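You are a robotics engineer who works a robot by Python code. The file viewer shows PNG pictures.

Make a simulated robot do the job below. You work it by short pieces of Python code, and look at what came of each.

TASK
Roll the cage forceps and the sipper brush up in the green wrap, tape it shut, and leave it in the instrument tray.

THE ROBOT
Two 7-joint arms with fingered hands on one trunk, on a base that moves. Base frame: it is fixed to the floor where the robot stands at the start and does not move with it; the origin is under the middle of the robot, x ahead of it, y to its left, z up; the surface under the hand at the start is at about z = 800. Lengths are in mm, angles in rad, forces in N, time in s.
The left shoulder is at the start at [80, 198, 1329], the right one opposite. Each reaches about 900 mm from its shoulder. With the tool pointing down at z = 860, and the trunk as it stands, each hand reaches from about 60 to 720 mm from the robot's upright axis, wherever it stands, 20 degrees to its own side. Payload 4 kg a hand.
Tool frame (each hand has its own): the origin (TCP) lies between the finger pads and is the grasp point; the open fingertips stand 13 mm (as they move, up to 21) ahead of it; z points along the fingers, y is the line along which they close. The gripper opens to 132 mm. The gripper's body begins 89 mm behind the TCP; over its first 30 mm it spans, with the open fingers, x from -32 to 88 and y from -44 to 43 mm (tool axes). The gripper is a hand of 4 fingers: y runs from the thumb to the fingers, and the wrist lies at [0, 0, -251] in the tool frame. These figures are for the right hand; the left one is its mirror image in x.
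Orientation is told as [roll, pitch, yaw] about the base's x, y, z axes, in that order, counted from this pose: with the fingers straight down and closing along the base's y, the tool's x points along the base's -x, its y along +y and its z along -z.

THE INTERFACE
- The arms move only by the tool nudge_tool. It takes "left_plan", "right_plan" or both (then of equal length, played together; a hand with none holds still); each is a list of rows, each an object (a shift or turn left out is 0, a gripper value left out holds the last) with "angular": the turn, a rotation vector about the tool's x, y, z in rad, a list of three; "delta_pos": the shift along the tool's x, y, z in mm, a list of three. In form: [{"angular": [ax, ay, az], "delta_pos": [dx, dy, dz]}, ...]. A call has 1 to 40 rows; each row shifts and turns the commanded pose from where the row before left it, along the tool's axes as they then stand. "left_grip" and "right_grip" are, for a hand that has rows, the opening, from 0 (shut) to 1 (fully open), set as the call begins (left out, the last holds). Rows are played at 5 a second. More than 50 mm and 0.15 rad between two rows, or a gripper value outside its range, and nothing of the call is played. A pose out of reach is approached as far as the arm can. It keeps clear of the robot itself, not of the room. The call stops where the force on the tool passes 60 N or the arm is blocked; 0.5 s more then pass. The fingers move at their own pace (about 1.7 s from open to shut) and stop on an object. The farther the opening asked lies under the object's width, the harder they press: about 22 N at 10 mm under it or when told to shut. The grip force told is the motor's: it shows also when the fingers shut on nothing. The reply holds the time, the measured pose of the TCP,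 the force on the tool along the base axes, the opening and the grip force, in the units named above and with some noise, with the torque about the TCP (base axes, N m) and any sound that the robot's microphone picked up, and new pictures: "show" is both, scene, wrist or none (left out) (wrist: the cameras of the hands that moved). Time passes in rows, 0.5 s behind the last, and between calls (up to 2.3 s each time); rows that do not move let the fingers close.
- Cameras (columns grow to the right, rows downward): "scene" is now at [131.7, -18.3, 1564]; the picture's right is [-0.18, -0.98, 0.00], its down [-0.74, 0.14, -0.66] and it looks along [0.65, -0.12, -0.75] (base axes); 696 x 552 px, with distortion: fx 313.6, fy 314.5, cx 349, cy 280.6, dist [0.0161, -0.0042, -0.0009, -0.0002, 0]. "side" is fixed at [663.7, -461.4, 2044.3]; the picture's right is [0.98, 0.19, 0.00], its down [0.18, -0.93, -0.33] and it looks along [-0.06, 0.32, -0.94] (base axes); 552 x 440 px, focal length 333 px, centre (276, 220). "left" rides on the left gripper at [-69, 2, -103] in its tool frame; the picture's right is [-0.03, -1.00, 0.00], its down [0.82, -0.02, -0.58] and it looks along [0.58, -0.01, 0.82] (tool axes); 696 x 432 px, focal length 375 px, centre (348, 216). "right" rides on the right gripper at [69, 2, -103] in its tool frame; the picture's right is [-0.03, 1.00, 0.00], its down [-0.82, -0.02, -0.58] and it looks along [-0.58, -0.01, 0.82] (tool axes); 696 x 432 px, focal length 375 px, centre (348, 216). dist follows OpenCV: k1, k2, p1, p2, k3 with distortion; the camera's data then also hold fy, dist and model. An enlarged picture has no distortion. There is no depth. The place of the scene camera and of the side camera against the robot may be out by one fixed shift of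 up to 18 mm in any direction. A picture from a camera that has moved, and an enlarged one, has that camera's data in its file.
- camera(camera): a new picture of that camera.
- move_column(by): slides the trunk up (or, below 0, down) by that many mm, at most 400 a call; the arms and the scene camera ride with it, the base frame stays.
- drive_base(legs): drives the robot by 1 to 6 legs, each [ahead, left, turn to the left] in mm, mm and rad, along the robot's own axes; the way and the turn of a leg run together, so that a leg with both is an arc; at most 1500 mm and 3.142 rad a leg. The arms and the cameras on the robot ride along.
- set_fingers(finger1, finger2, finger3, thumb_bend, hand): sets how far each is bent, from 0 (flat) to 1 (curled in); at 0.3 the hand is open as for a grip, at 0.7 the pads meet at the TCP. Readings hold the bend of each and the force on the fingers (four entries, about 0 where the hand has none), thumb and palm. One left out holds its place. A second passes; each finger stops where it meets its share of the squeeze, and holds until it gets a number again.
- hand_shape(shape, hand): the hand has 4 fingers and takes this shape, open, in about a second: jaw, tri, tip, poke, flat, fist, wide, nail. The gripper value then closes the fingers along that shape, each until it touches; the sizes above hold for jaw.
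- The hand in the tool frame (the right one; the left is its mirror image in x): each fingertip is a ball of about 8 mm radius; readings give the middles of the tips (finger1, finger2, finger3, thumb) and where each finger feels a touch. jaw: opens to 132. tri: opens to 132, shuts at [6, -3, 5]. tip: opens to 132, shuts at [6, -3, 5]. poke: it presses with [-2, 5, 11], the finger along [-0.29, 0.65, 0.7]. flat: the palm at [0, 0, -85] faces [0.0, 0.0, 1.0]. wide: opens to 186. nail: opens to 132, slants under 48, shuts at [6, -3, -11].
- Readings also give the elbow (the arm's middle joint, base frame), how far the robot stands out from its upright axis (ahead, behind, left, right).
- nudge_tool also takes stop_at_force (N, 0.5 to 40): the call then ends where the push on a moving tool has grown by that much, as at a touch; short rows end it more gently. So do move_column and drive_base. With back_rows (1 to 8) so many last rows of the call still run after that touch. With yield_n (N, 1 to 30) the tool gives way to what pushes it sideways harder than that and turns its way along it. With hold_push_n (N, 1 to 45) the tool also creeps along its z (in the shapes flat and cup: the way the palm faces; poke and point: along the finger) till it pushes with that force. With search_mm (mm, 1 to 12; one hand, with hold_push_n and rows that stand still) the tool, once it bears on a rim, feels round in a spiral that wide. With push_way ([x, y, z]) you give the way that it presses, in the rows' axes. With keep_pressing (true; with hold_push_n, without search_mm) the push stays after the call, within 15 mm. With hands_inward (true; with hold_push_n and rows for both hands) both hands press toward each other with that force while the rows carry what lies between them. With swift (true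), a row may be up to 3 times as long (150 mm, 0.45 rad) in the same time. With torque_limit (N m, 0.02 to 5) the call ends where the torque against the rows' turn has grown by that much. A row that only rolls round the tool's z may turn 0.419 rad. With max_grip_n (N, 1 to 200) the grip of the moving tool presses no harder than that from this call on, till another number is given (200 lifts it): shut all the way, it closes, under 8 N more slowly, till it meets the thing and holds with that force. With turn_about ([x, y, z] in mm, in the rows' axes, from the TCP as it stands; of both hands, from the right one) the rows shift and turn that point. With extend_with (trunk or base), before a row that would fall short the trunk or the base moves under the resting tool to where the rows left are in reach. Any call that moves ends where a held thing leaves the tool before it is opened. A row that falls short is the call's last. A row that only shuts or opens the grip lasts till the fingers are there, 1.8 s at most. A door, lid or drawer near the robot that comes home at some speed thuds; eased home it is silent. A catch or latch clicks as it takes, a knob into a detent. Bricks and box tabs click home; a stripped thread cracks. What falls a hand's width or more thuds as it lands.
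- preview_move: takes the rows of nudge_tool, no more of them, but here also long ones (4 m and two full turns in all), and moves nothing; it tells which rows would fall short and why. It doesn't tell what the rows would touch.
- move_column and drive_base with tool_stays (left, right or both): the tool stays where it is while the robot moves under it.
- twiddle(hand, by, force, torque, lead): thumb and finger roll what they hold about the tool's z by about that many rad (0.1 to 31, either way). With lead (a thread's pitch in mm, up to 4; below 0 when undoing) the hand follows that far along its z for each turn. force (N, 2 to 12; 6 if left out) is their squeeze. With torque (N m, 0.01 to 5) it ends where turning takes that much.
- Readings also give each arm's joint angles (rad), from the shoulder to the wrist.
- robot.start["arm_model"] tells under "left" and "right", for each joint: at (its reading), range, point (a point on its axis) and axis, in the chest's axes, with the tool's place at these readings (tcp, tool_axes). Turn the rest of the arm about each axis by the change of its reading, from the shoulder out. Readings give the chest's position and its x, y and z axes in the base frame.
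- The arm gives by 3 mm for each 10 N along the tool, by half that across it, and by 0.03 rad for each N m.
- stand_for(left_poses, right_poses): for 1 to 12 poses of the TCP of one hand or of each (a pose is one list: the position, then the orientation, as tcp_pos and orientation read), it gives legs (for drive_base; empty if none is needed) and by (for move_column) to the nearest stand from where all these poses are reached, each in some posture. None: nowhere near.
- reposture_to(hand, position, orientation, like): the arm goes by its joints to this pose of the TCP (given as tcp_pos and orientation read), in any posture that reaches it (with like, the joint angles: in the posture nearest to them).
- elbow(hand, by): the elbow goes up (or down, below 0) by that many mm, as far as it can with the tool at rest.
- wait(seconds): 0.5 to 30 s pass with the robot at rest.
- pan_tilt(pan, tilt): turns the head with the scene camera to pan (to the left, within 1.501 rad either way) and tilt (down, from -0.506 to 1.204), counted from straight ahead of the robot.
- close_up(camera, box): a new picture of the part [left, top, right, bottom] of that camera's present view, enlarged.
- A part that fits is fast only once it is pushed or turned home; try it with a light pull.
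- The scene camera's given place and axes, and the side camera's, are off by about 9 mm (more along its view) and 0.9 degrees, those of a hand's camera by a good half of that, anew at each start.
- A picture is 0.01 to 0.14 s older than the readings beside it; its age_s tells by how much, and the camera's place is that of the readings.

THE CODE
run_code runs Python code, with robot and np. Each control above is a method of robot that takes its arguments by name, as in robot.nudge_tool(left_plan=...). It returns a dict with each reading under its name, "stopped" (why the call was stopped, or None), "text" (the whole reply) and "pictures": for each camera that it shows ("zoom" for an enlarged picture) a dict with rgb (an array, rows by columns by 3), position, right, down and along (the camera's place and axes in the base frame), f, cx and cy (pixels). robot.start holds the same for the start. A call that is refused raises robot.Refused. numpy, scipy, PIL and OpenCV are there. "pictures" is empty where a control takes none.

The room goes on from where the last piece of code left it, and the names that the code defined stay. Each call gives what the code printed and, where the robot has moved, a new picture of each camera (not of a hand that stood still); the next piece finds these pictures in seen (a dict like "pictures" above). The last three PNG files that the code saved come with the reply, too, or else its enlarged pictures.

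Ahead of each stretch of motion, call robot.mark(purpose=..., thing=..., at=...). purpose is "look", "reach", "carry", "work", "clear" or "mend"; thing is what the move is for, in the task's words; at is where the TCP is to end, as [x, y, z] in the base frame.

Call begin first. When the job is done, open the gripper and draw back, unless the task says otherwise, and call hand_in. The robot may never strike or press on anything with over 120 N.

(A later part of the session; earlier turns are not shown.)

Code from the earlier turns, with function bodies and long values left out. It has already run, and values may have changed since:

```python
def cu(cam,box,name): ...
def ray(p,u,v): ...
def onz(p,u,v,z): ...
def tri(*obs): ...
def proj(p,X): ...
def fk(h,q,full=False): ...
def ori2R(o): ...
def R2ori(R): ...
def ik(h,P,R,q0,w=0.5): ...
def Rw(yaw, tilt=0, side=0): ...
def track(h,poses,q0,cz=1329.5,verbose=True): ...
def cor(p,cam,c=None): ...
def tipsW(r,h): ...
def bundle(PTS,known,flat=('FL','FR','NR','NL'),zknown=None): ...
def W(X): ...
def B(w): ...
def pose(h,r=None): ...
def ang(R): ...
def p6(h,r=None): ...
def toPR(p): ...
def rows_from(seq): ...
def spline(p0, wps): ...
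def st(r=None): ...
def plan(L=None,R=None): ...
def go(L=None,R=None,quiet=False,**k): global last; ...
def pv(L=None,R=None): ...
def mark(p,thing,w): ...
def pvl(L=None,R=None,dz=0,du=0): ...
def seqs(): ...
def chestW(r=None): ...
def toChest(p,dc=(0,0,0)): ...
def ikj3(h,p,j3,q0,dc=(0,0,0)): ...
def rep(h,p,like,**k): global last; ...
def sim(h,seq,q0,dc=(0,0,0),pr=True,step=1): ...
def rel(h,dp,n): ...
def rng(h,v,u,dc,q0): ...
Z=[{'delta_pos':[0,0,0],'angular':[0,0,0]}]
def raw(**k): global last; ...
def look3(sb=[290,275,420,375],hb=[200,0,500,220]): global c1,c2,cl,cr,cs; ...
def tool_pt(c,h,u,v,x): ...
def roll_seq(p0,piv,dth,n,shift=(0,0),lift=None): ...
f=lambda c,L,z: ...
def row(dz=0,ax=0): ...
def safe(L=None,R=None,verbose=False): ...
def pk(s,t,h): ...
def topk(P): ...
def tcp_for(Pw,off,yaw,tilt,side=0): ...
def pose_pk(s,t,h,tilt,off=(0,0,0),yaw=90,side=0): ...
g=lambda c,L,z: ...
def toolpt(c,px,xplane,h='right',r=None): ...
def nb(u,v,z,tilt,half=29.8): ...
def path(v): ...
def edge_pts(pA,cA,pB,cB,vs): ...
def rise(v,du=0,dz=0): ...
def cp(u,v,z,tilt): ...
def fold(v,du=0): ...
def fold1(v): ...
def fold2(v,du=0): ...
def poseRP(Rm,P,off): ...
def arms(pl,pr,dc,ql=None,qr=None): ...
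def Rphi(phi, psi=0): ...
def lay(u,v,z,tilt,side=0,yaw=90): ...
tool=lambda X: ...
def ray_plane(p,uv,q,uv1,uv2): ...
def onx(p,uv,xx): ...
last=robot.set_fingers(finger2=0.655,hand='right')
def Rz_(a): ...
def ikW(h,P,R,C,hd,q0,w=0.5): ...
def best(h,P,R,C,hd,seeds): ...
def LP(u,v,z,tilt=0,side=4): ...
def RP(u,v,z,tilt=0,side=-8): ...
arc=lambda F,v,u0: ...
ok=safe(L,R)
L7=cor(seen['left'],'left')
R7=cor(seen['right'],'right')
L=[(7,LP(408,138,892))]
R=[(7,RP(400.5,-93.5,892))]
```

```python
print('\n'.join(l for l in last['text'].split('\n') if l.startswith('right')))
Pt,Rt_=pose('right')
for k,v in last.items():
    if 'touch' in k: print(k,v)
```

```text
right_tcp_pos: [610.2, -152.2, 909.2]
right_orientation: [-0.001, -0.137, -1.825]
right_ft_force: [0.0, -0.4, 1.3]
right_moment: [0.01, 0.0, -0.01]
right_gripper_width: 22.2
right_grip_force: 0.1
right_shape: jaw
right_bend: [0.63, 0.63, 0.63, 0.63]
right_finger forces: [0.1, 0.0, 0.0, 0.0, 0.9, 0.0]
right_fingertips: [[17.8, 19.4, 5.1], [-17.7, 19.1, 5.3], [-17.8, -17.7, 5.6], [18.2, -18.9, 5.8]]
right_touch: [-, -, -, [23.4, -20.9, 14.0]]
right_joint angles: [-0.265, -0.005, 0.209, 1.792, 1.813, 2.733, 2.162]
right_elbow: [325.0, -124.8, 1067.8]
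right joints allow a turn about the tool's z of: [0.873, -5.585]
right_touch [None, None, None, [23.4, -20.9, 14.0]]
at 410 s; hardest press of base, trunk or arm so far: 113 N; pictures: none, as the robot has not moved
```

```python
L=[(2,LP(407.5,137,898)),(5,LP(408,136.5,892))];R=[(1,RP(401,-93,903)),(2,RP(401.5,-98,903)),(4,RP(401.5,-98,893))]
go(L,R,stop_at_force=6)
print(last.get('right_touch'),last.get('left_touch'))
if last['stopped'] is None:
    raw(left_plan=Z*5,right_plan=Z*5,hold_push_n=2.5)
    print(last.get('right_touch'),last.get('left_touch'))
Lz=cu('left',[250,140,440,280],'zl');Rz=cu('right',[230,60,480,260],'zr')
```

```text
t 411.4 stopped None
l [406.64 153.26 900.8   89.9    0.05   4.13] F [ 0.29 -0.34 -0.2 ] w 22.4 g 0.0 ff [0.0, 0.0, 0.1, 0.0, 0.0, 0.0]
   tips [[388.2, 171.7, 897.5], [387.4, 135.4, 895.3], [425.9, 135.4, 894.6], [426.0, 171.3, 897.8]] tz 4.5
r [ 399.53 -116.53  901.7   -90.     -0.06   -7.96] F [ 0.46 -0.19  0.7 ] w 21.7 g 0.0 ff [0.1, 0.0, 0.0, 0.1, 0.1, 0.0]
   tips [[418.9, -99.6, 894.2], [418.6, -134.8, 898.9], [381.8, -134.9, 898.6], [381.0, -98.1, 894.8]] tz 5.1
["left joints allow a turn about the tool's z of: [2.618, -3.84]", "right joints allow a turn about the tool's z of: [0.698, -5.585]", 'hardest press of base, trunk or arm so far: 113 N', 'stops so far: 3']
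None None
t 412.9 stopped None
l [407.37 153.25 897.9   89.9    0.05   4.13] F [-0.09 -0.85  1.7 ] w 22.4 g 0.1 ff [0.1, 0.0, 0.0, 0.0, 0.0, 0.0]
   tips [[388.9, 171.7, 894.6], [389.1, 134.8, 891.8], [426.6, 135.4, 891.7], [426.7, 171.3, 894.9]] tz 4.6
r [ 399.36 -117.09  896.5   -90.     -0.06   -7.96] F [ 0.13 -0.48  2.8 ] w 22.7 g 0.0 ff [0.1, 0.0, 0.0, 0.0, 0.0, 0.0]
   tips [[418.8, -100.2, 889.0], [418.5, -135.4, 893.7], [379.4, -136.1, 894.2], [380.9, -98.7, 889.6]] tz 4.9
["left joints allow a turn about the tool's z of: [2.618, -3.84]", "right joints allow a turn about the tool's z of: [0.698, -5.585]", 'hardest press of base, trunk or arm so far: 113 N', 'stops so far: 3']
None None
at 413 s; hardest press of base, trunk or arm so far: 113 N; pictures: scene, right, left, side, zl.png, zr.png
```

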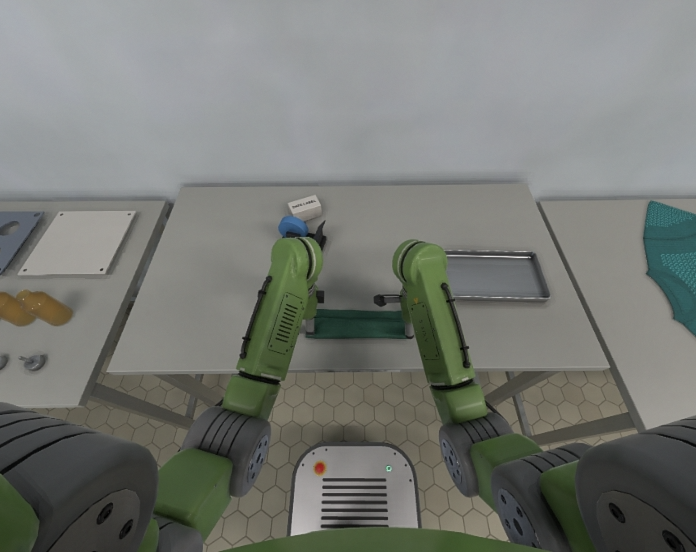

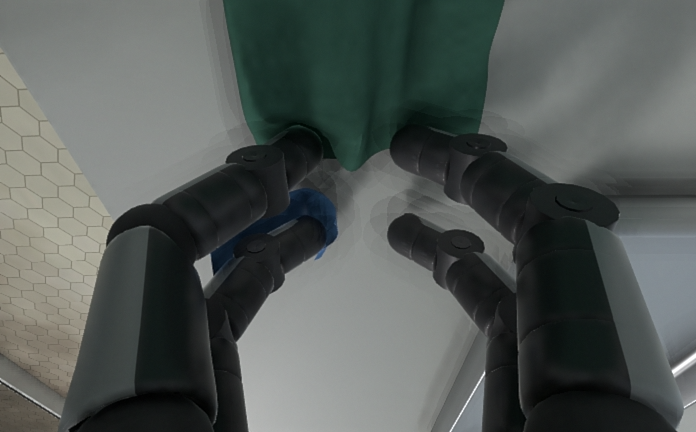

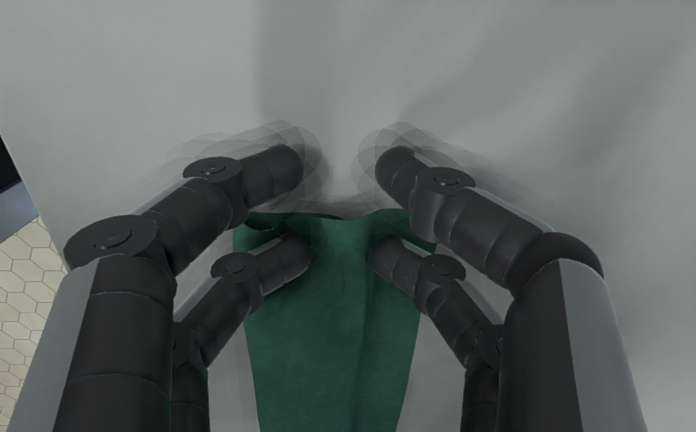

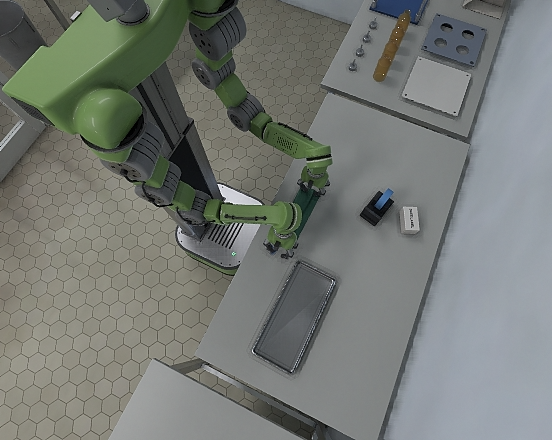

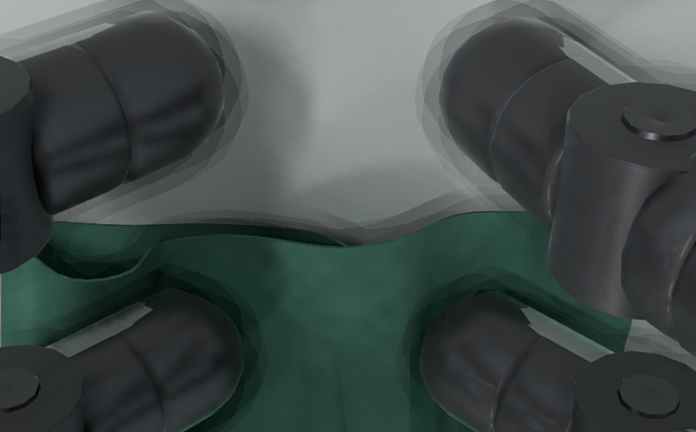

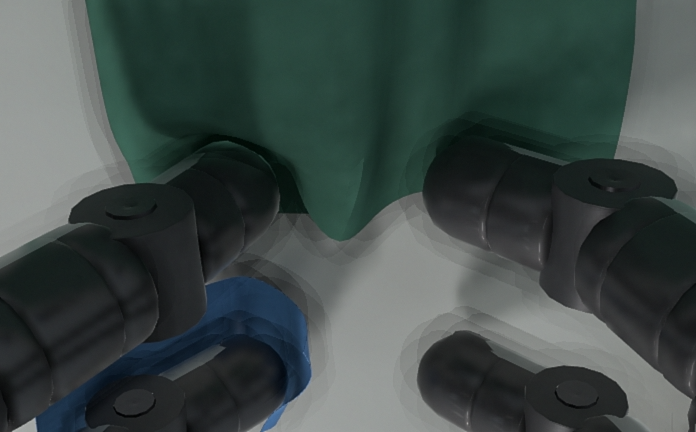

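```python
rr=[{'delta_pos':[1.4,0,0],'angular':[0,0,0]}]*3+Z*5
raw(left_plan=Z*8,right_plan=rr,left_grip=0,right_grip=0,hold_push_n=2.5,max_grip_n=12)
for h in ('left','right'):
    t=W(tipsW(last,h));print(h,np.linalg.norm(t[0]-t[3]).round(1),np.linalg.norm(t[1]-t[2]).round(1),last.get(h+'_touch'))
Lz=cu('left',[250,140,440,280],'zl');Rz=cu('right',[230,60,480,260],'zr')
```

```text
t 415.0 stopped None
l [407.89 154.42 897.6   89.95  -0.12   3.9 ] F [-0.64  0.45  2.3 ] w 0.1 g 11.9 ff [0.0, 0.1, 0.0, 0.1, 0.1, 0.1]
   tips [[399.6, 172.7, 891.8], [399.1, 136.8, 890.7], [414.0, 136.8, 889.7], [409.3, 172.8, 892.4]] tz 6.4
r [ 399.31 -112.56  899.4   -90.     -0.06   -7.96] F [-1.49 -1.01  1.7 ] w 0.2 g 12.0 ff [0.1, 0.0, 0.0, 0.1, 0.0, 0.0]
   tips [[408.7, -95.7, 889.8], [405.9, -131.4, 895.5], [390.9, -131.2, 895.1], [392.8, -95.5, 889.9]] tz 6.9
["left joints allow a turn about the tool's z of: [2.618, -3.84]", "right joints allow a turn about the tool's z of: [0.698, -5.585]", 'hardest press of base, trunk or arm so far: 113 N', 'stops so far: 3']
left 9.7 14.9 None
right 15.9 15.0 None
at 416 s; hardest press of base, trunk or arm so far: 113 N; pictures: scene, right, left, side, zl.png, zr.png
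```

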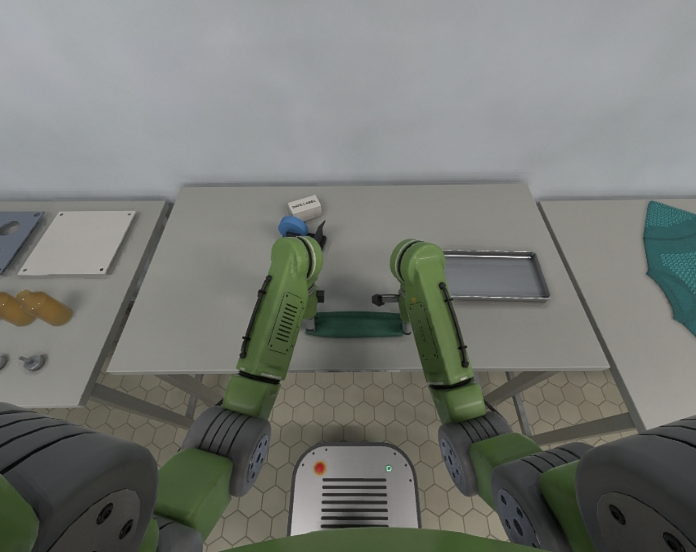

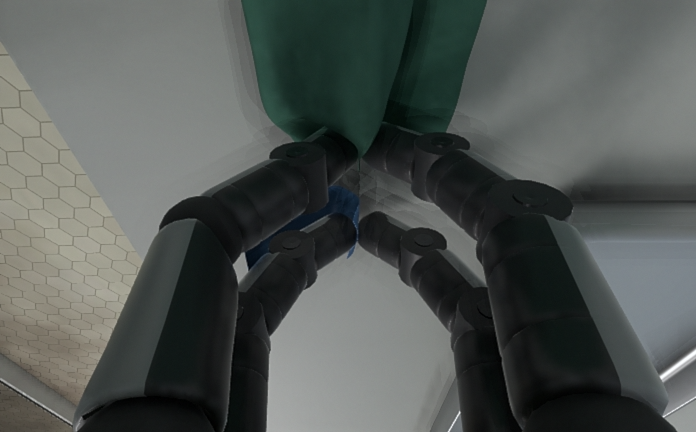

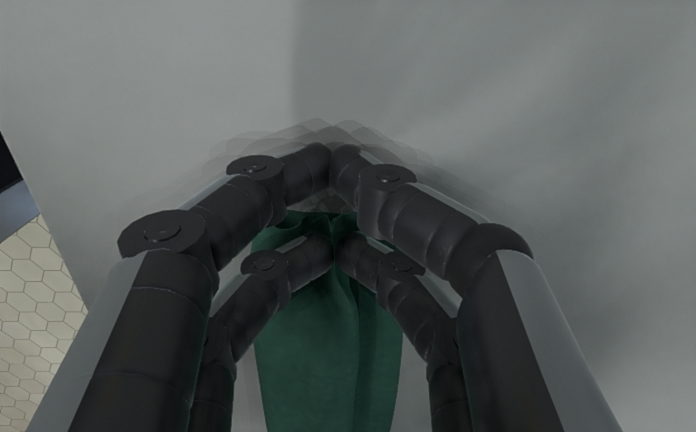

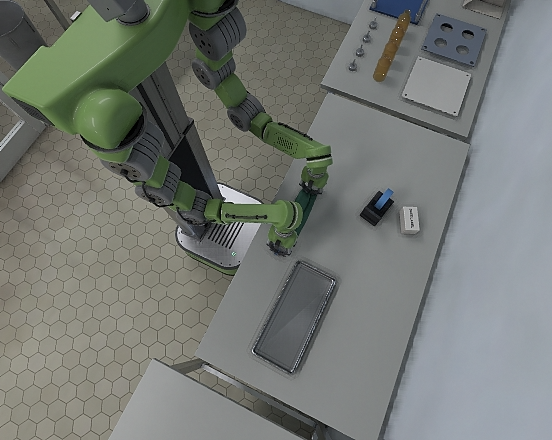

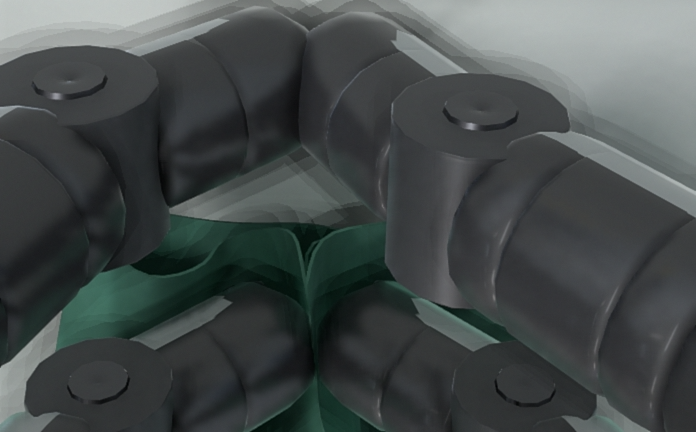

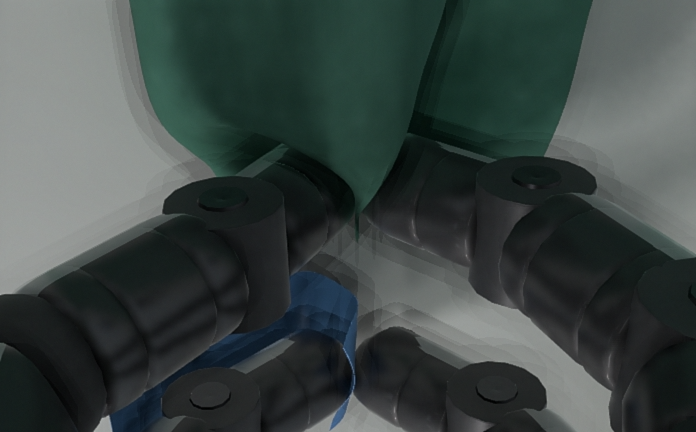

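```python
def curp(h):
    P,R=pose(h);return P+R@np.array([18,0,6.])
print(curp('left'),curp('right'))
l0=curp('left');r0=curp('right')
L=[(5,LP(l0[0]-8,l0[1]-1,l0[2]+15,-3))];R=[(5,RP(r0[0]-7,r0[1]+1,r0[2]+14,-3))]
mark('work','green wrap, rolled a half turn further',LP(340,136,893,-18))
go(L,R)
for h in ('left','right'):
    t=W(tipsW(last,h));print(h,np.linalg.norm(t[0]-t[3]).round(1),np.linalg.norm(t[1]-t[2]).round(1),last.get(h+'_touch'))
Lz=cu('left',[250,140,440,280],'zl');Rz=cu('right',[230,20,480,220],'zr');Sz=cu('scene',[295,280,425,360],'zs')
```

```text
[407.89 136.87 890.39] [399.32 -95.56 890.96]
t 417.3 stopped None
l [399.38 152.6  912.    89.86  -3.04   3.89] F [0.36 0.2  0.8 ] w 0.1 g 11.8 ff [0.0, 0.2, 0.0, 0.0, 0.0, 0.1]
   tips [[391.4, 170.9, 905.8], [390.9, 135.0, 904.6], [405.8, 135.0, 904.4], [401.1, 171.0, 906.9]] tz 6.4
r [ 391.72 -111.96  912.8   -90.12   -2.93   -7.98] F [0.12 0.34 0.  ] w 0.2 g 5.5 ff [0.0, 0.1, 0.0, 0.1, 0.0, 0.1]
   tips [[401.6, -95.2, 903.7], [398.5, -130.8, 909.2], [383.5, -130.6, 908.1], [385.7, -94.9, 903.0]] tz 6.9
["left joints allow a turn about the tool's z of: [2.618, -3.84]", "right joints allow a turn about the tool's z of: [0.698, -5.585]", 'hardest press of base, trunk or arm so far: 113 N', 'stops so far: 3']
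left 9.7 14.9 None
right 15.9 15.0 None
at 418 s; hardest press of base, trunk or arm so far: 113 N; pictures: scene, right, left, side, zl.png, zr.png, zs.png
```

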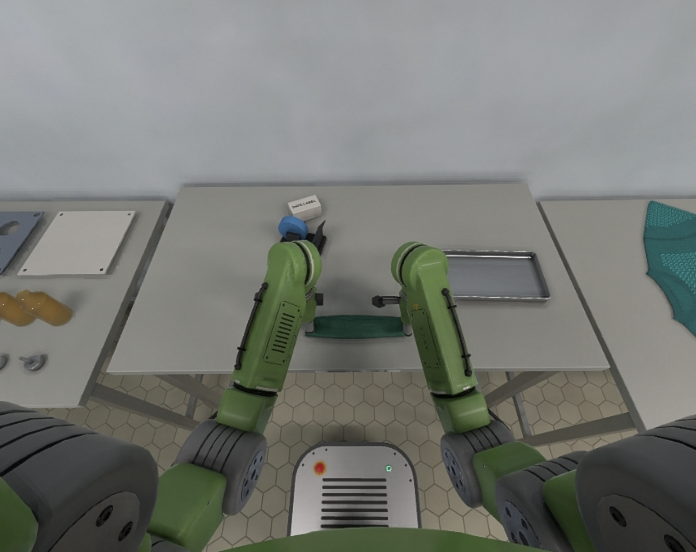

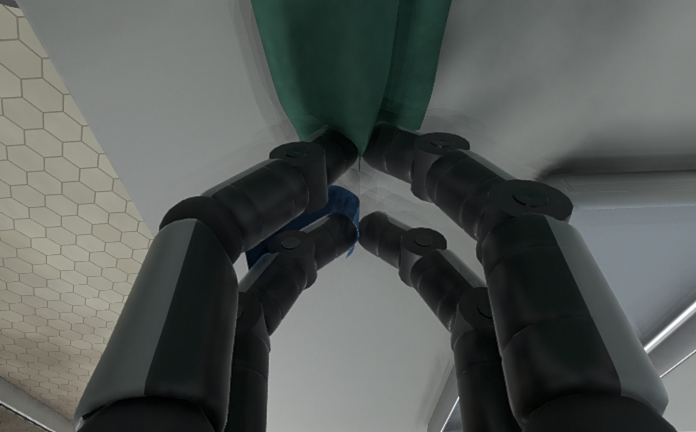

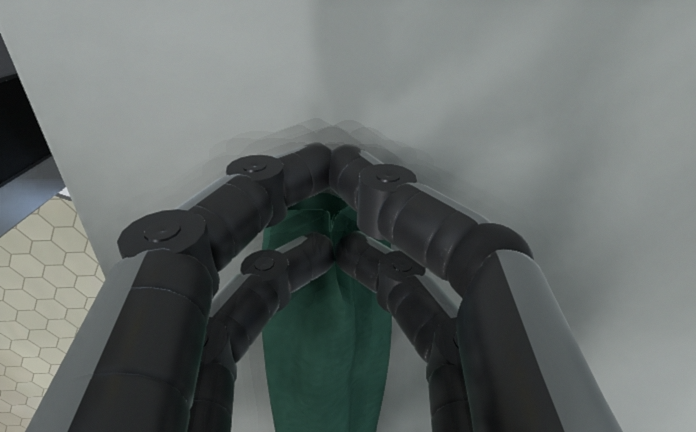

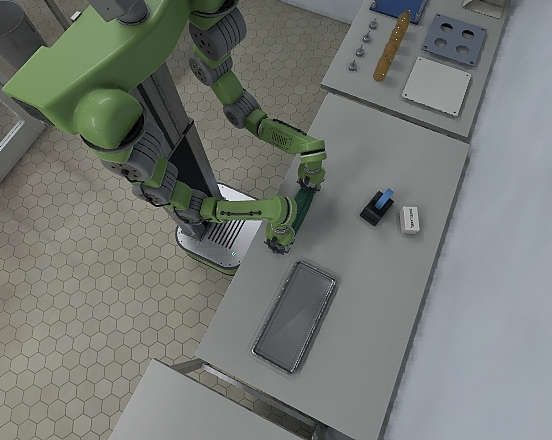

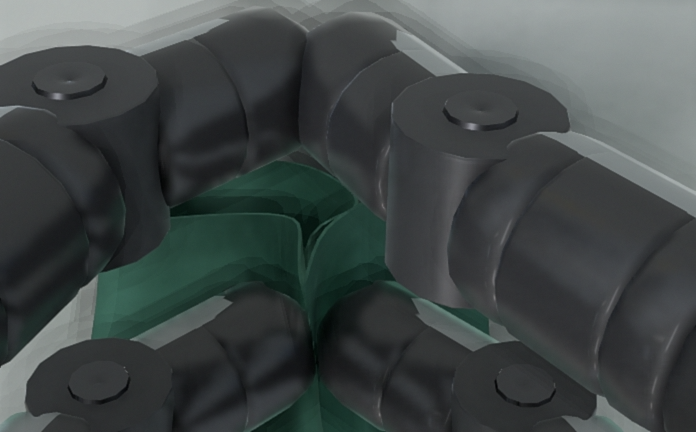

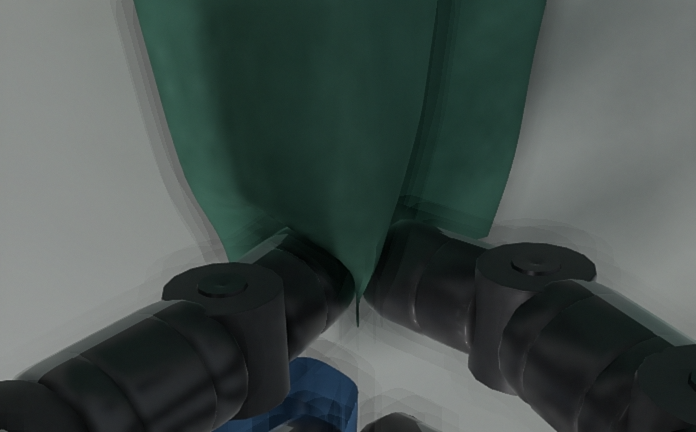

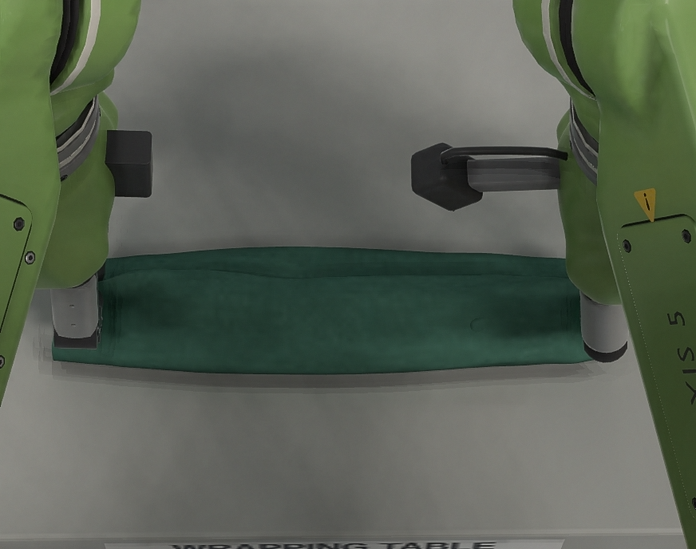

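```python
L=[(3,LP(388,135.5,913,-6)),(4,LP(368,135.5,914,-11))];R=[(3,RP(382,-94.5,913,-6)),(4,RP(364,-94.5,914,-11))]
ok=safe(L,R)
if ok:
    go(L,R)
for h in ('left','right'):
    t=W(tipsW(last,h));print(h,np.linalg.norm(t[0]-t[3]).round(1),np.linalg.norm(t[1]-t[2]).round(1),last.get(h+'_touch'))
Lz=cu('left',[250,140,440,280],'zl');Rz=cu('right',[230,20,480,220],'zr');Sz=cu('scene',[295,290,425,370],'zs')
```

```text
left J3y 214 margin 36 err 0.0 end q [-0.32 -0.58  0.84  1.65  2.25  2.18 -0.47]
right J3y 199 margin 33 err 0.0 end q [-0.33 -0.19  0.13  2.11  1.98  2.46  2.46]
t 423.1 stopped None
l [366.73 154.91 921.7   90.12 -10.85   4.28] F [ 0.42 -0.41 -0.8 ] w 0.1 g 11.9 ff [0.0, 0.1, 0.1, 0.1, 0.0, 0.0]
   tips [[359.6, 173.2, 914.6], [359.4, 137.3, 913.1], [374.3, 137.4, 915.0], [369.0, 173.3, 917.0]] tz 6.4
r [ 363.62 -111.25  922.4   -89.98  -11.06   -8.17] F [-0.1   0.39 -1.1 ] w 0.2 g 5.5 ff [0.1, 0.0, 0.0, 0.0, 0.0, 0.1]
   tips [[374.7, -94.5, 914.7], [370.8, -130.1, 919.9], [356.2, -129.9, 916.7], [359.1, -94.2, 911.8]] tz 6.9
["left joints allow a turn about the tool's z of: [2.793, -3.665]", "right joints allow a turn about the tool's z of: [0.524, -5.76]", 'hardest press of base, trunk or arm so far: 113 N', 'stops so far: 3']
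left 9.7 14.9 None
right 15.9 15.0 None
at 424 s; hardest press of base, trunk or arm so far: 113 N; pictures: scene, right, left, side, zl.png, zr.png, zs.png
```

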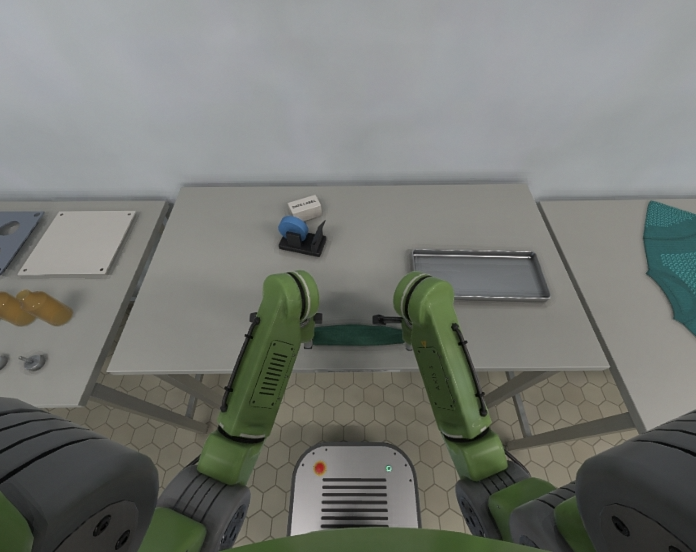

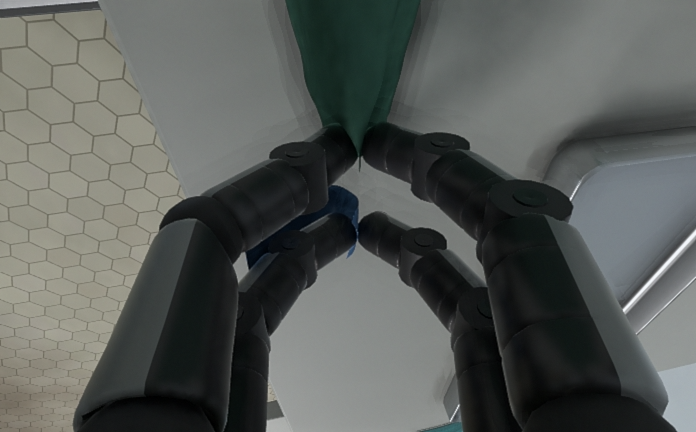

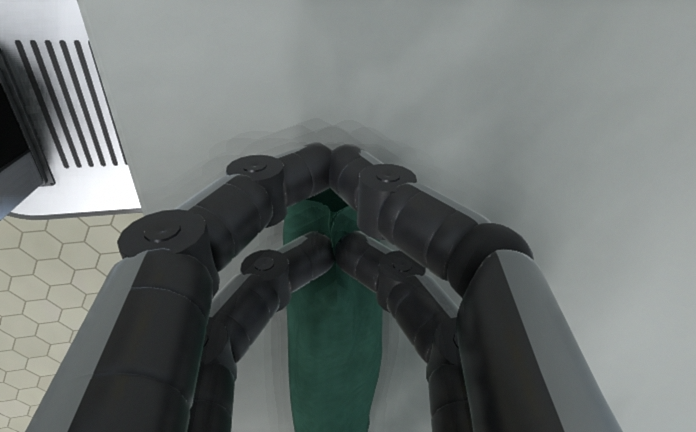

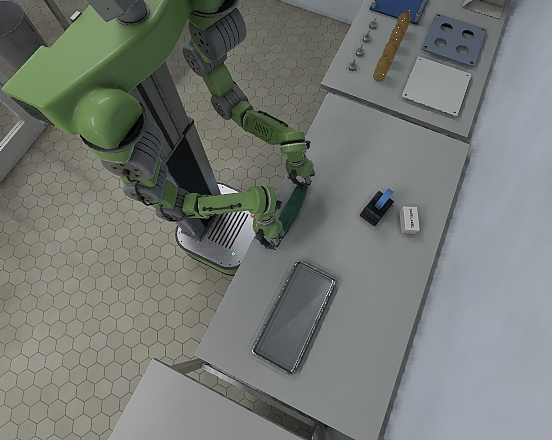

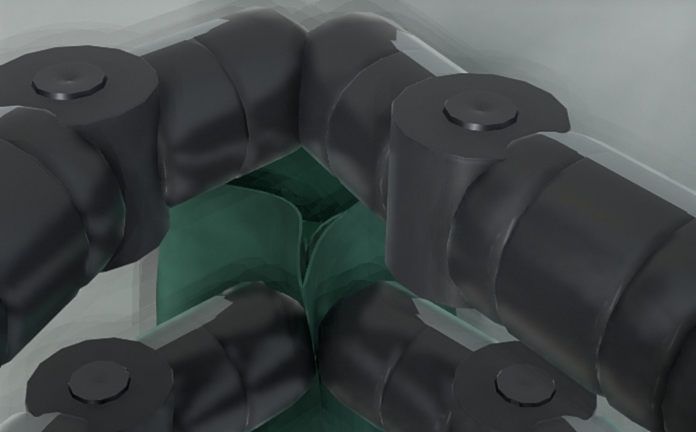

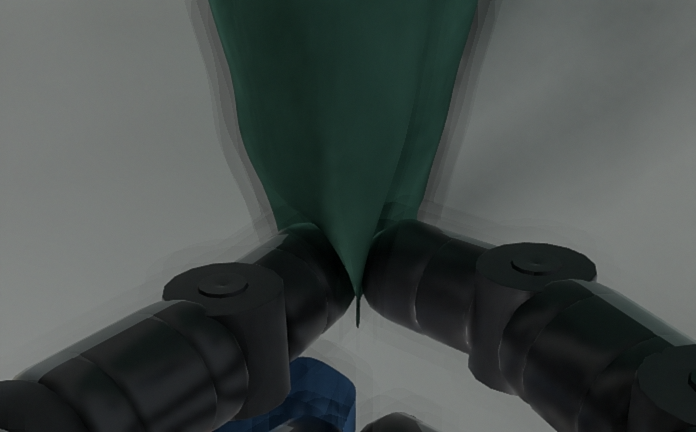

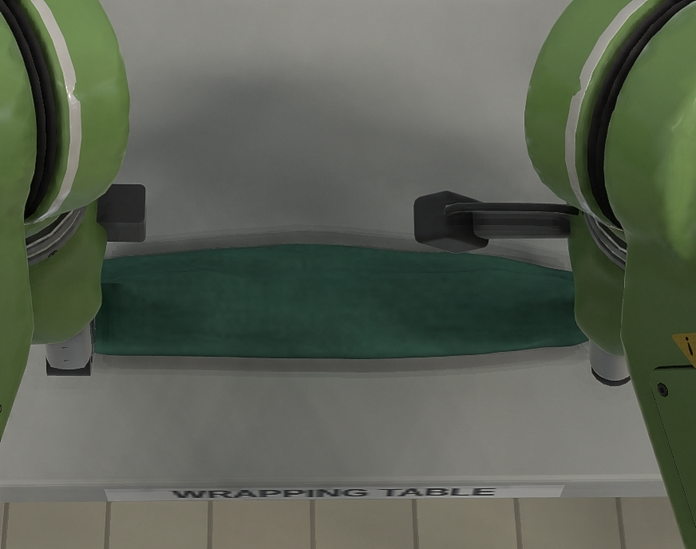

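```python
L=[(4,LP(349,136,907,-16)),(5,LP(335,136,893,-21))];R=[(4,RP(346,-94.5,907,-15)),(5,RP(333,-94.5,893,-19))]
ok=safe(L,R)
if ok:
    go(L,R,stop_at_force=8)
for h in ('left','right'):
    t=W(tipsW(last,h));print(h,np.linalg.norm(t[0]-t[3]).round(1),np.linalg.norm(t[1]-t[2]).round(1),last.get(h+'_touch'))
Lz=cu('left',[250,140,500,300],'zl');Rz=cu('right',[260,0,510,200],'zr');Sz=cu('scene',[295,300,425,380],'zs')
```

```text
left J3y 227 margin 52 err 0.0 end q [-0.43 -0.74  0.65  1.89  2.36  1.81 -0.14]
right J3y 207 margin 48 err 0.0 end q [-0.43 -0.34  0.01  2.26  2.18  2.07  2.84]
t 429.3 stopped None
l [331.33 151.53 900.3   89.98 -21.38   3.99] F [-0.1  -0.03 -0.3 ] w 0.1 g 11.6 ff [0.0, 0.0, 0.0, 0.1, 0.2, 0.1]
   tips [[325.7, 169.8, 891.9], [325.7, 133.9, 890.6], [339.9, 133.9, 895.1], [334.5, 169.9, 896.0]] tz 6.4
r [ 329.65 -112.18  899.7   -90.12  -18.95   -7.92] F [-0.4   0.72  0.8 ] w 0.2 g 5.7 ff [0.1, 0.0, 0.0, 0.0, 0.4, 0.0]
   tips [[341.7, -95.4, 893.7], [337.1, -131.0, 898.1], [323.1, -130.8, 892.9], [326.6, -95.1, 888.7]] tz 6.9
["left joints allow a turn about the tool's z of: [2.967, -3.142]", "right joints allow a turn about the tool's z of: [0.175, -5.934]", 'hardest press of base, trunk or arm so far: 113 N', 'stops so far: 3']
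left 9.7 14.9 None
right 15.9 15.0 [None, None, None, [22.9, -8.2, 15.6]]
at 430 s; hardest press of base, trunk or arm so far: 113 N; pictures: scene, right, left, side, zl.png, zr.png, zs.png
```

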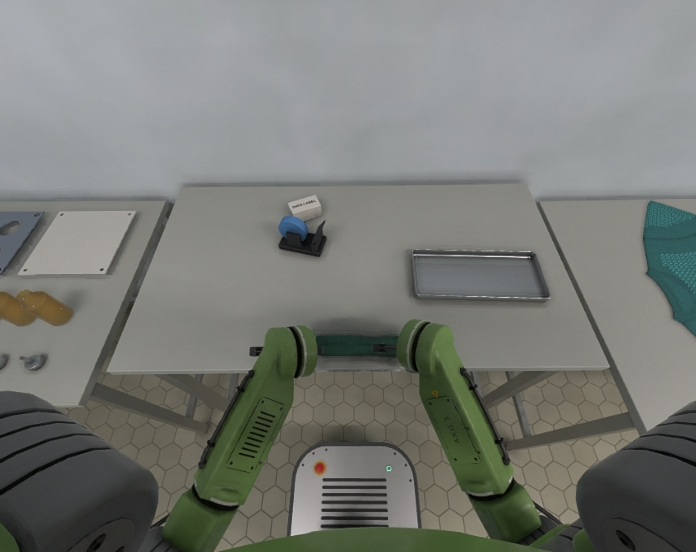

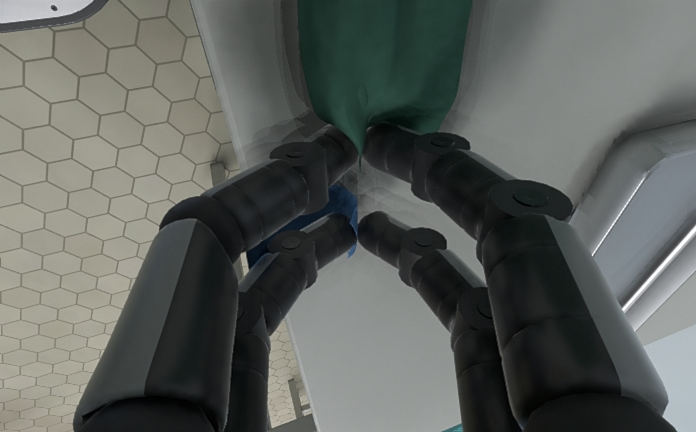

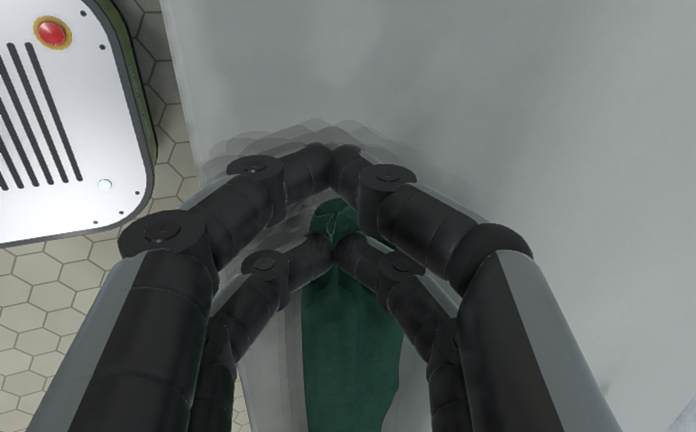

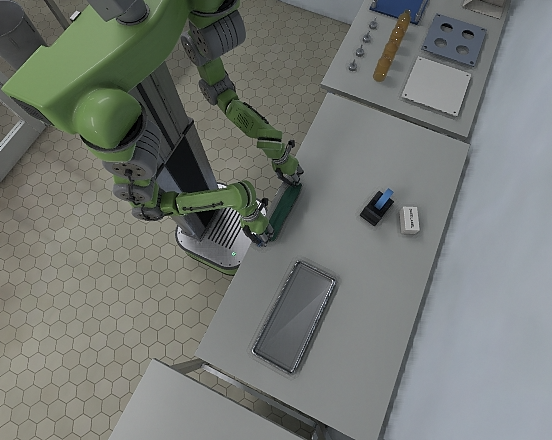

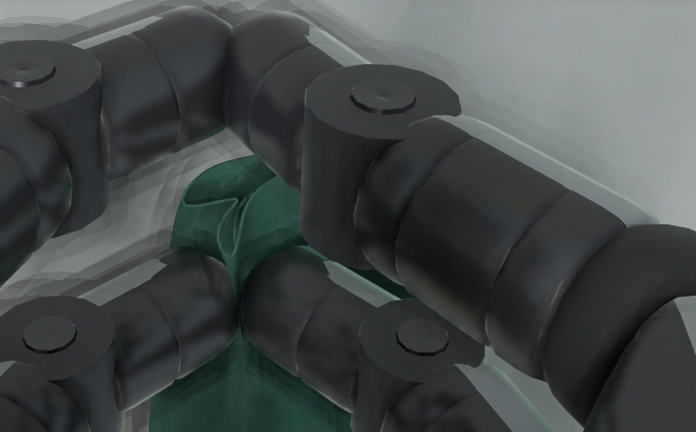

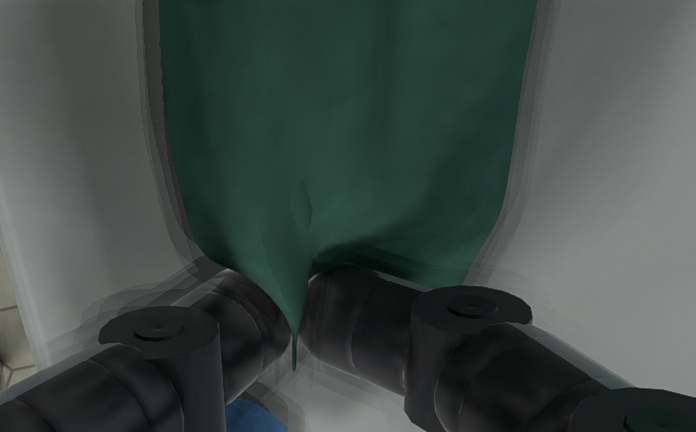

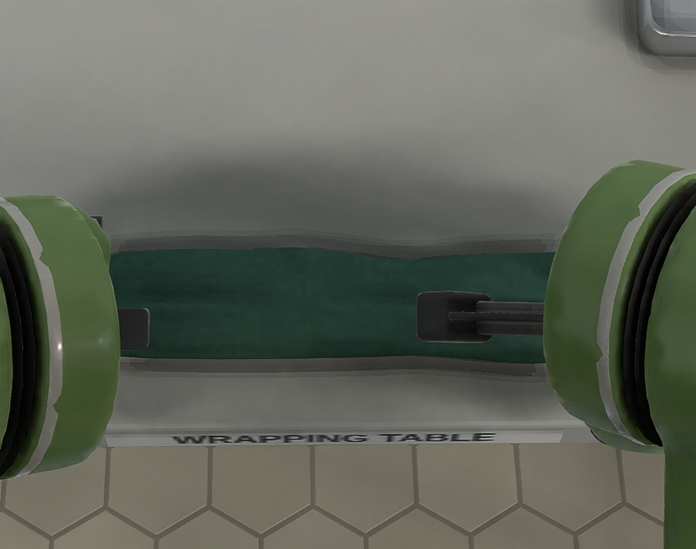

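```python
L8=cor(seen['left'],'left');R8=cor(seen['right'],'right');Szk=cor(Sz,'scene')
for z in (886,893,900):
    print(z,'R far',f(R8,[(472,5),(462,60),(452,108)],z),'R near',f(R8,[(298,5),(302,70),(312,108)],z))
    print(z,'L far',f(L8,[(403,340),(398,390),(388,410),(384,430)],z),'L near',f(L8,[(302,300),(305,370),(308,428)],z))
    print(z,'S far',f(Szk,[(130,251),(280,248),(400,259),(540,252)],z),'S near',f(Szk,[(130,358),(280,358),(400,356),(540,363)],z))
Ts=cu('side',[250,170,325,255],'zs2')
Lz=cu('left',[280,280,460,432],'zl')
```

```text
886 R far [[373.0, -59.0], [373.0, -76.0], [372.0, -93.0]] R near [[320.0, -53.0], [319.0, -70.0], [320.0, -83.0]]
886 L far [[374.0, 63.0], [375.0, 19.0], [370.0, 1.0], [369.0, -21.0]] L near [[320.0, 111.0], [320.0, 65.0], [320.0, 14.0]]
886 S far [[372.0, 118.0], [373.0, 49.0], [368.0, -6.0], [371.0, -70.0]] S near [[321.0, 115.0], [321.0, 49.0], [322.0, -4.0], [319.0, -66.0]]
893 R far [[368.0, -57.0], [368.0, -73.0], [367.0, -89.0]] R near [[318.0, -51.0], [317.0, -67.0], [319.0, -79.0]]
893 L far [[369.0, 73.0], [370.0, 31.0], [366.0, 15.0], [365.0, -5.0]] L near [[319.0, 118.0], [318.0, 74.0], [318.0, 27.0]]
893 S far [[369.0, 117.0], [370.0, 49.0], [365.0, -5.0], [368.0, -69.0]] S near [[319.0, 114.0], [319.0, 48.0], [320.0, -4.0], [317.0, -65.0]]
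900 R far [[363.0, -55.0], [363.0, -69.0], [362.0, -84.0]] R near [[317.0, -50.0], [316.0, -64.0], [317.0, -75.0]]
900 L far [[364.0, 83.0], [365.0, 44.0], [361.0, 29.0], [360.0, 10.0]] L near [[317.0, 125.0], [317.0, 84.0], [316.0, 40.0]]
900 S far [[366.0, 116.0], [367.0, 49.0], [362.0, -5.0], [365.0, -68.0]] S near [[316.0, 113.0], [316.0, 48.0], [317.0, -4.0], [314.0, -64.0]]
at 433 s; hardest press of base, trunk or arm so far: 113 N; pictures: zs2.png, zl.png
```

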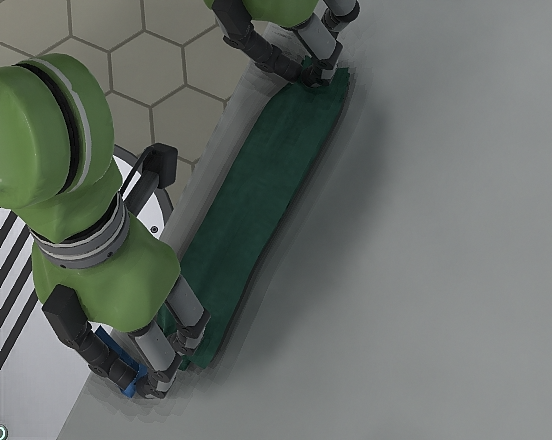

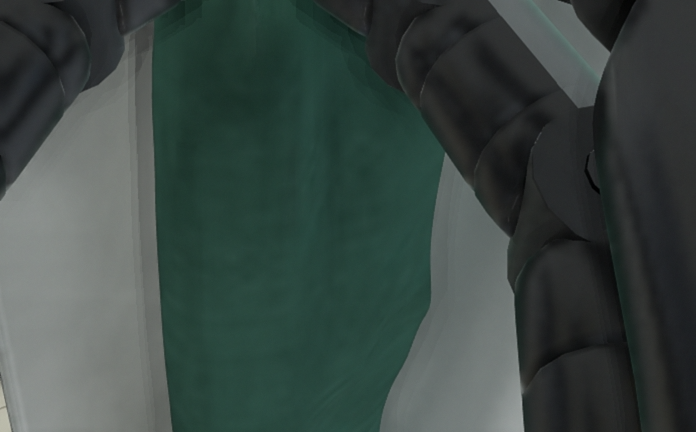

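```python
def reloc(F,v,du): return [(4,F(345+du,v,910,-14)),(3,F(358+du,v,926,-8)),(4,F(392+du,v,932,-3)),(4,F(426+du,v,928,0)),(4,F(428+du,v,915,-4)),(4,F(409+du,v,907,-13)),(5,F(388+du,v,893.5,-19))]
L=reloc(LP,134.5,1);R=reloc(RP,-94.5,0)
ok=safe(L,R)
if ok:
    mark('carry','rolled wrap, away from the table edge',L[-1][1])
    go(L,R)
for h in ('left','right'):
    t=W(tipsW(last,h));print(h,np.linalg.norm(t[0]-t[3]).round(1),np.linalg.norm(t[1]-t[2]).round(1),last.get(h+'_touch'))
Sz=cu('scene',[295,285,425,365],'zs')
```

```text
left J3y 208 margin 26 err 0.0 end q [-0.34 -0.57  0.72  1.69  2.36  1.89 -0.27]
right J3y 197 margin 25 err 0.0 end q [-0.34 -0.25  0.15  2.05  2.2   2.06  2.75]
t 440.9 stopped None
l [387.4  152.15 898.1   90.09 -18.8    4.21] F [ 0.5  -1.11 -0.2 ] w 0.1 g 12.2 ff [0.1, 0.0, 0.0, 0.1, 0.1, 0.1]
   tips [[381.3, 170.4, 890.0], [381.4, 134.5, 888.6], [395.8, 134.6, 892.5], [390.3, 170.6, 893.7]] tz 6.4
r [ 384.09 -110.86  901.9   -90.04  -18.89   -8.19] F [ 0.74 -0.84 -0.2 ] w 0.2 g 5.1 ff [0.0, 0.1, 0.1, 0.0, 0.0, 0.0]
   tips [[396.1, -94.1, 895.8], [391.6, -129.7, 900.4], [377.5, -129.5, 895.2], [381.0, -93.8, 890.8]] tz 6.9
["left joints allow a turn about the tool's z of: [2.793, -3.316]", "right joints allow a turn about the tool's z of: [0.175, -5.934]", 'hardest press of base, trunk or arm so far: 113 N', 'stops so far: 3']
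left 9.7 14.9 None
right 15.9 15.0 None
at 441 s; hardest press of base, trunk or arm so far: 113 N; pictures: scene, right, left, side, zs.png
```

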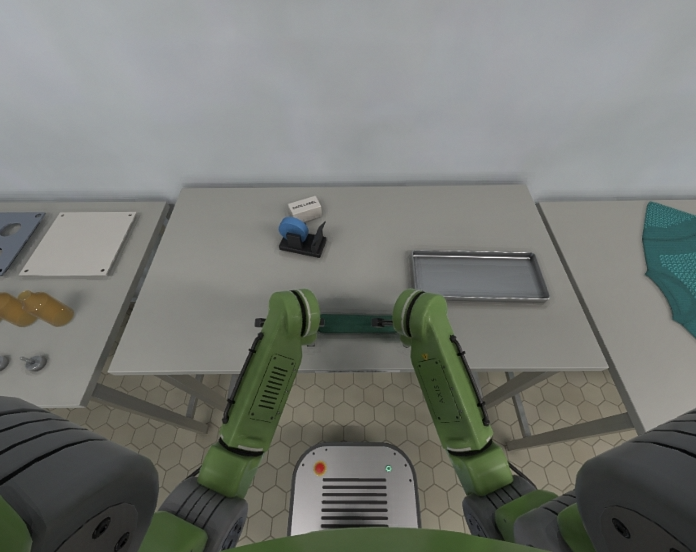

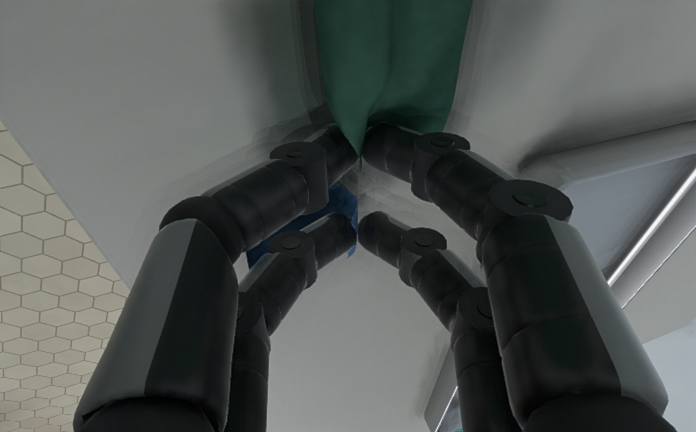

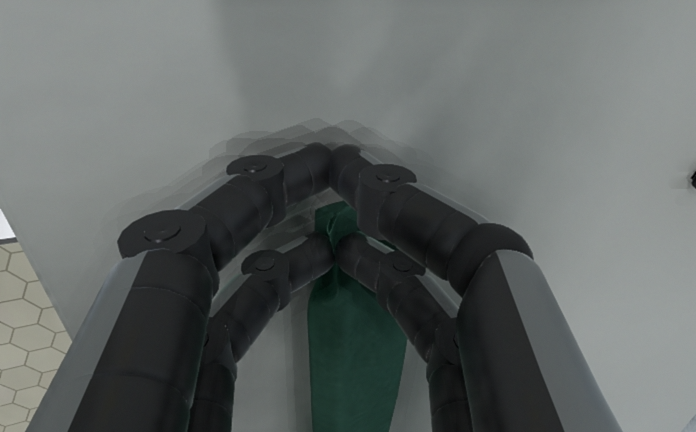

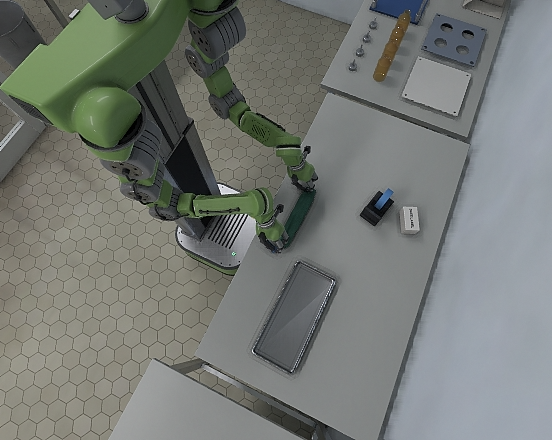

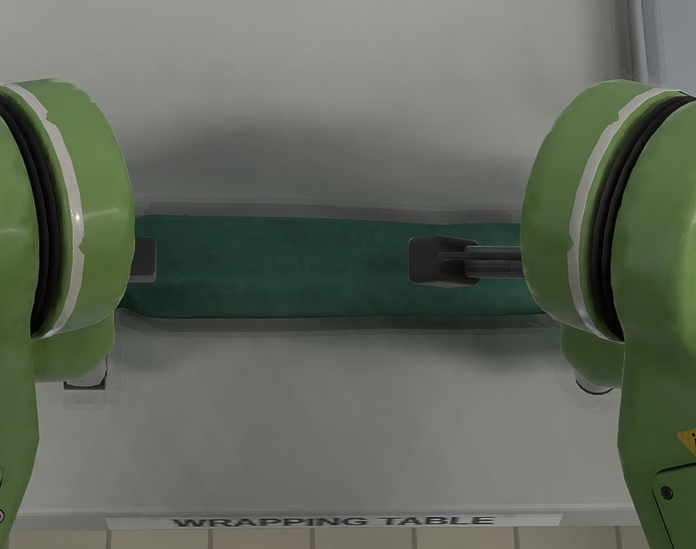

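```python
L=[(3,LP(383,134.5,896,-18)),(4,LP(370,135,902,-13)),(5,LP(364,137,935,-6))];R=[(3,RP(381,-94.5,896,-18)),(4,RP(368,-95,902,-13)),(5,RP(362,-97,935,-6))]
ok=safe(L,R)
if ok:
    mark('clear','rolled wrap',L[-1][1])
    go(L,R,left_grip=0.12,right_grip=0.12)
Sz=cu('scene',[295,285,425,365],'zs');Ts=cu('side',[260,170,335,255],'zs2')
```

```text
left J3y 224 margin 46 err 0.0 end q [-0.3  -0.55  0.92  1.58  2.13  2.4  -0.65]
right J3y 208 margin 42 err 0.0 end q [-0.3  -0.25  0.39  1.94  1.79  2.73  2.19]
t 446.2 stopped None
l [364.26 154.47 943.2   90.14  -6.11   3.65] F [ 0.58 -0.26 -0.4 ] w 16.6 g 0.0 ff [0.0, 0.0, 0.0, 0.1, 0.1, 0.0]
   tips [[348.7, 172.6, 937.4], [349.0, 136.9, 935.1], [379.9, 137.7, 938.9], [380.9, 172.4, 940.9]] tz 5.2
r [ 361.98 -114.47  944.1   -89.79   -6.27   -7.76] F [-0.57 -0.98 -0.3 ] w 16.3 g 0.0 ff [0.0, 0.1, 0.1, 0.0, 0.1, 0.1]
   tips [[378.3, -96.4, 936.8], [378.4, -132.4, 943.2], [346.0, -133.4, 938.6], [346.2, -97.9, 935.1]] tz 5.7
["left joints allow a turn about the tool's z of: [2.618, -4.014]", "right joints allow a turn about the tool's z of: [0.873, -5.76]", 'hardest press of base, trunk or arm so far: 113 N', 'stops so far: 3']
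at 446 s; hardest press of base, trunk or arm so far: 113 N; pictures: scene, right, left, side, zs.png, zs2.png
```

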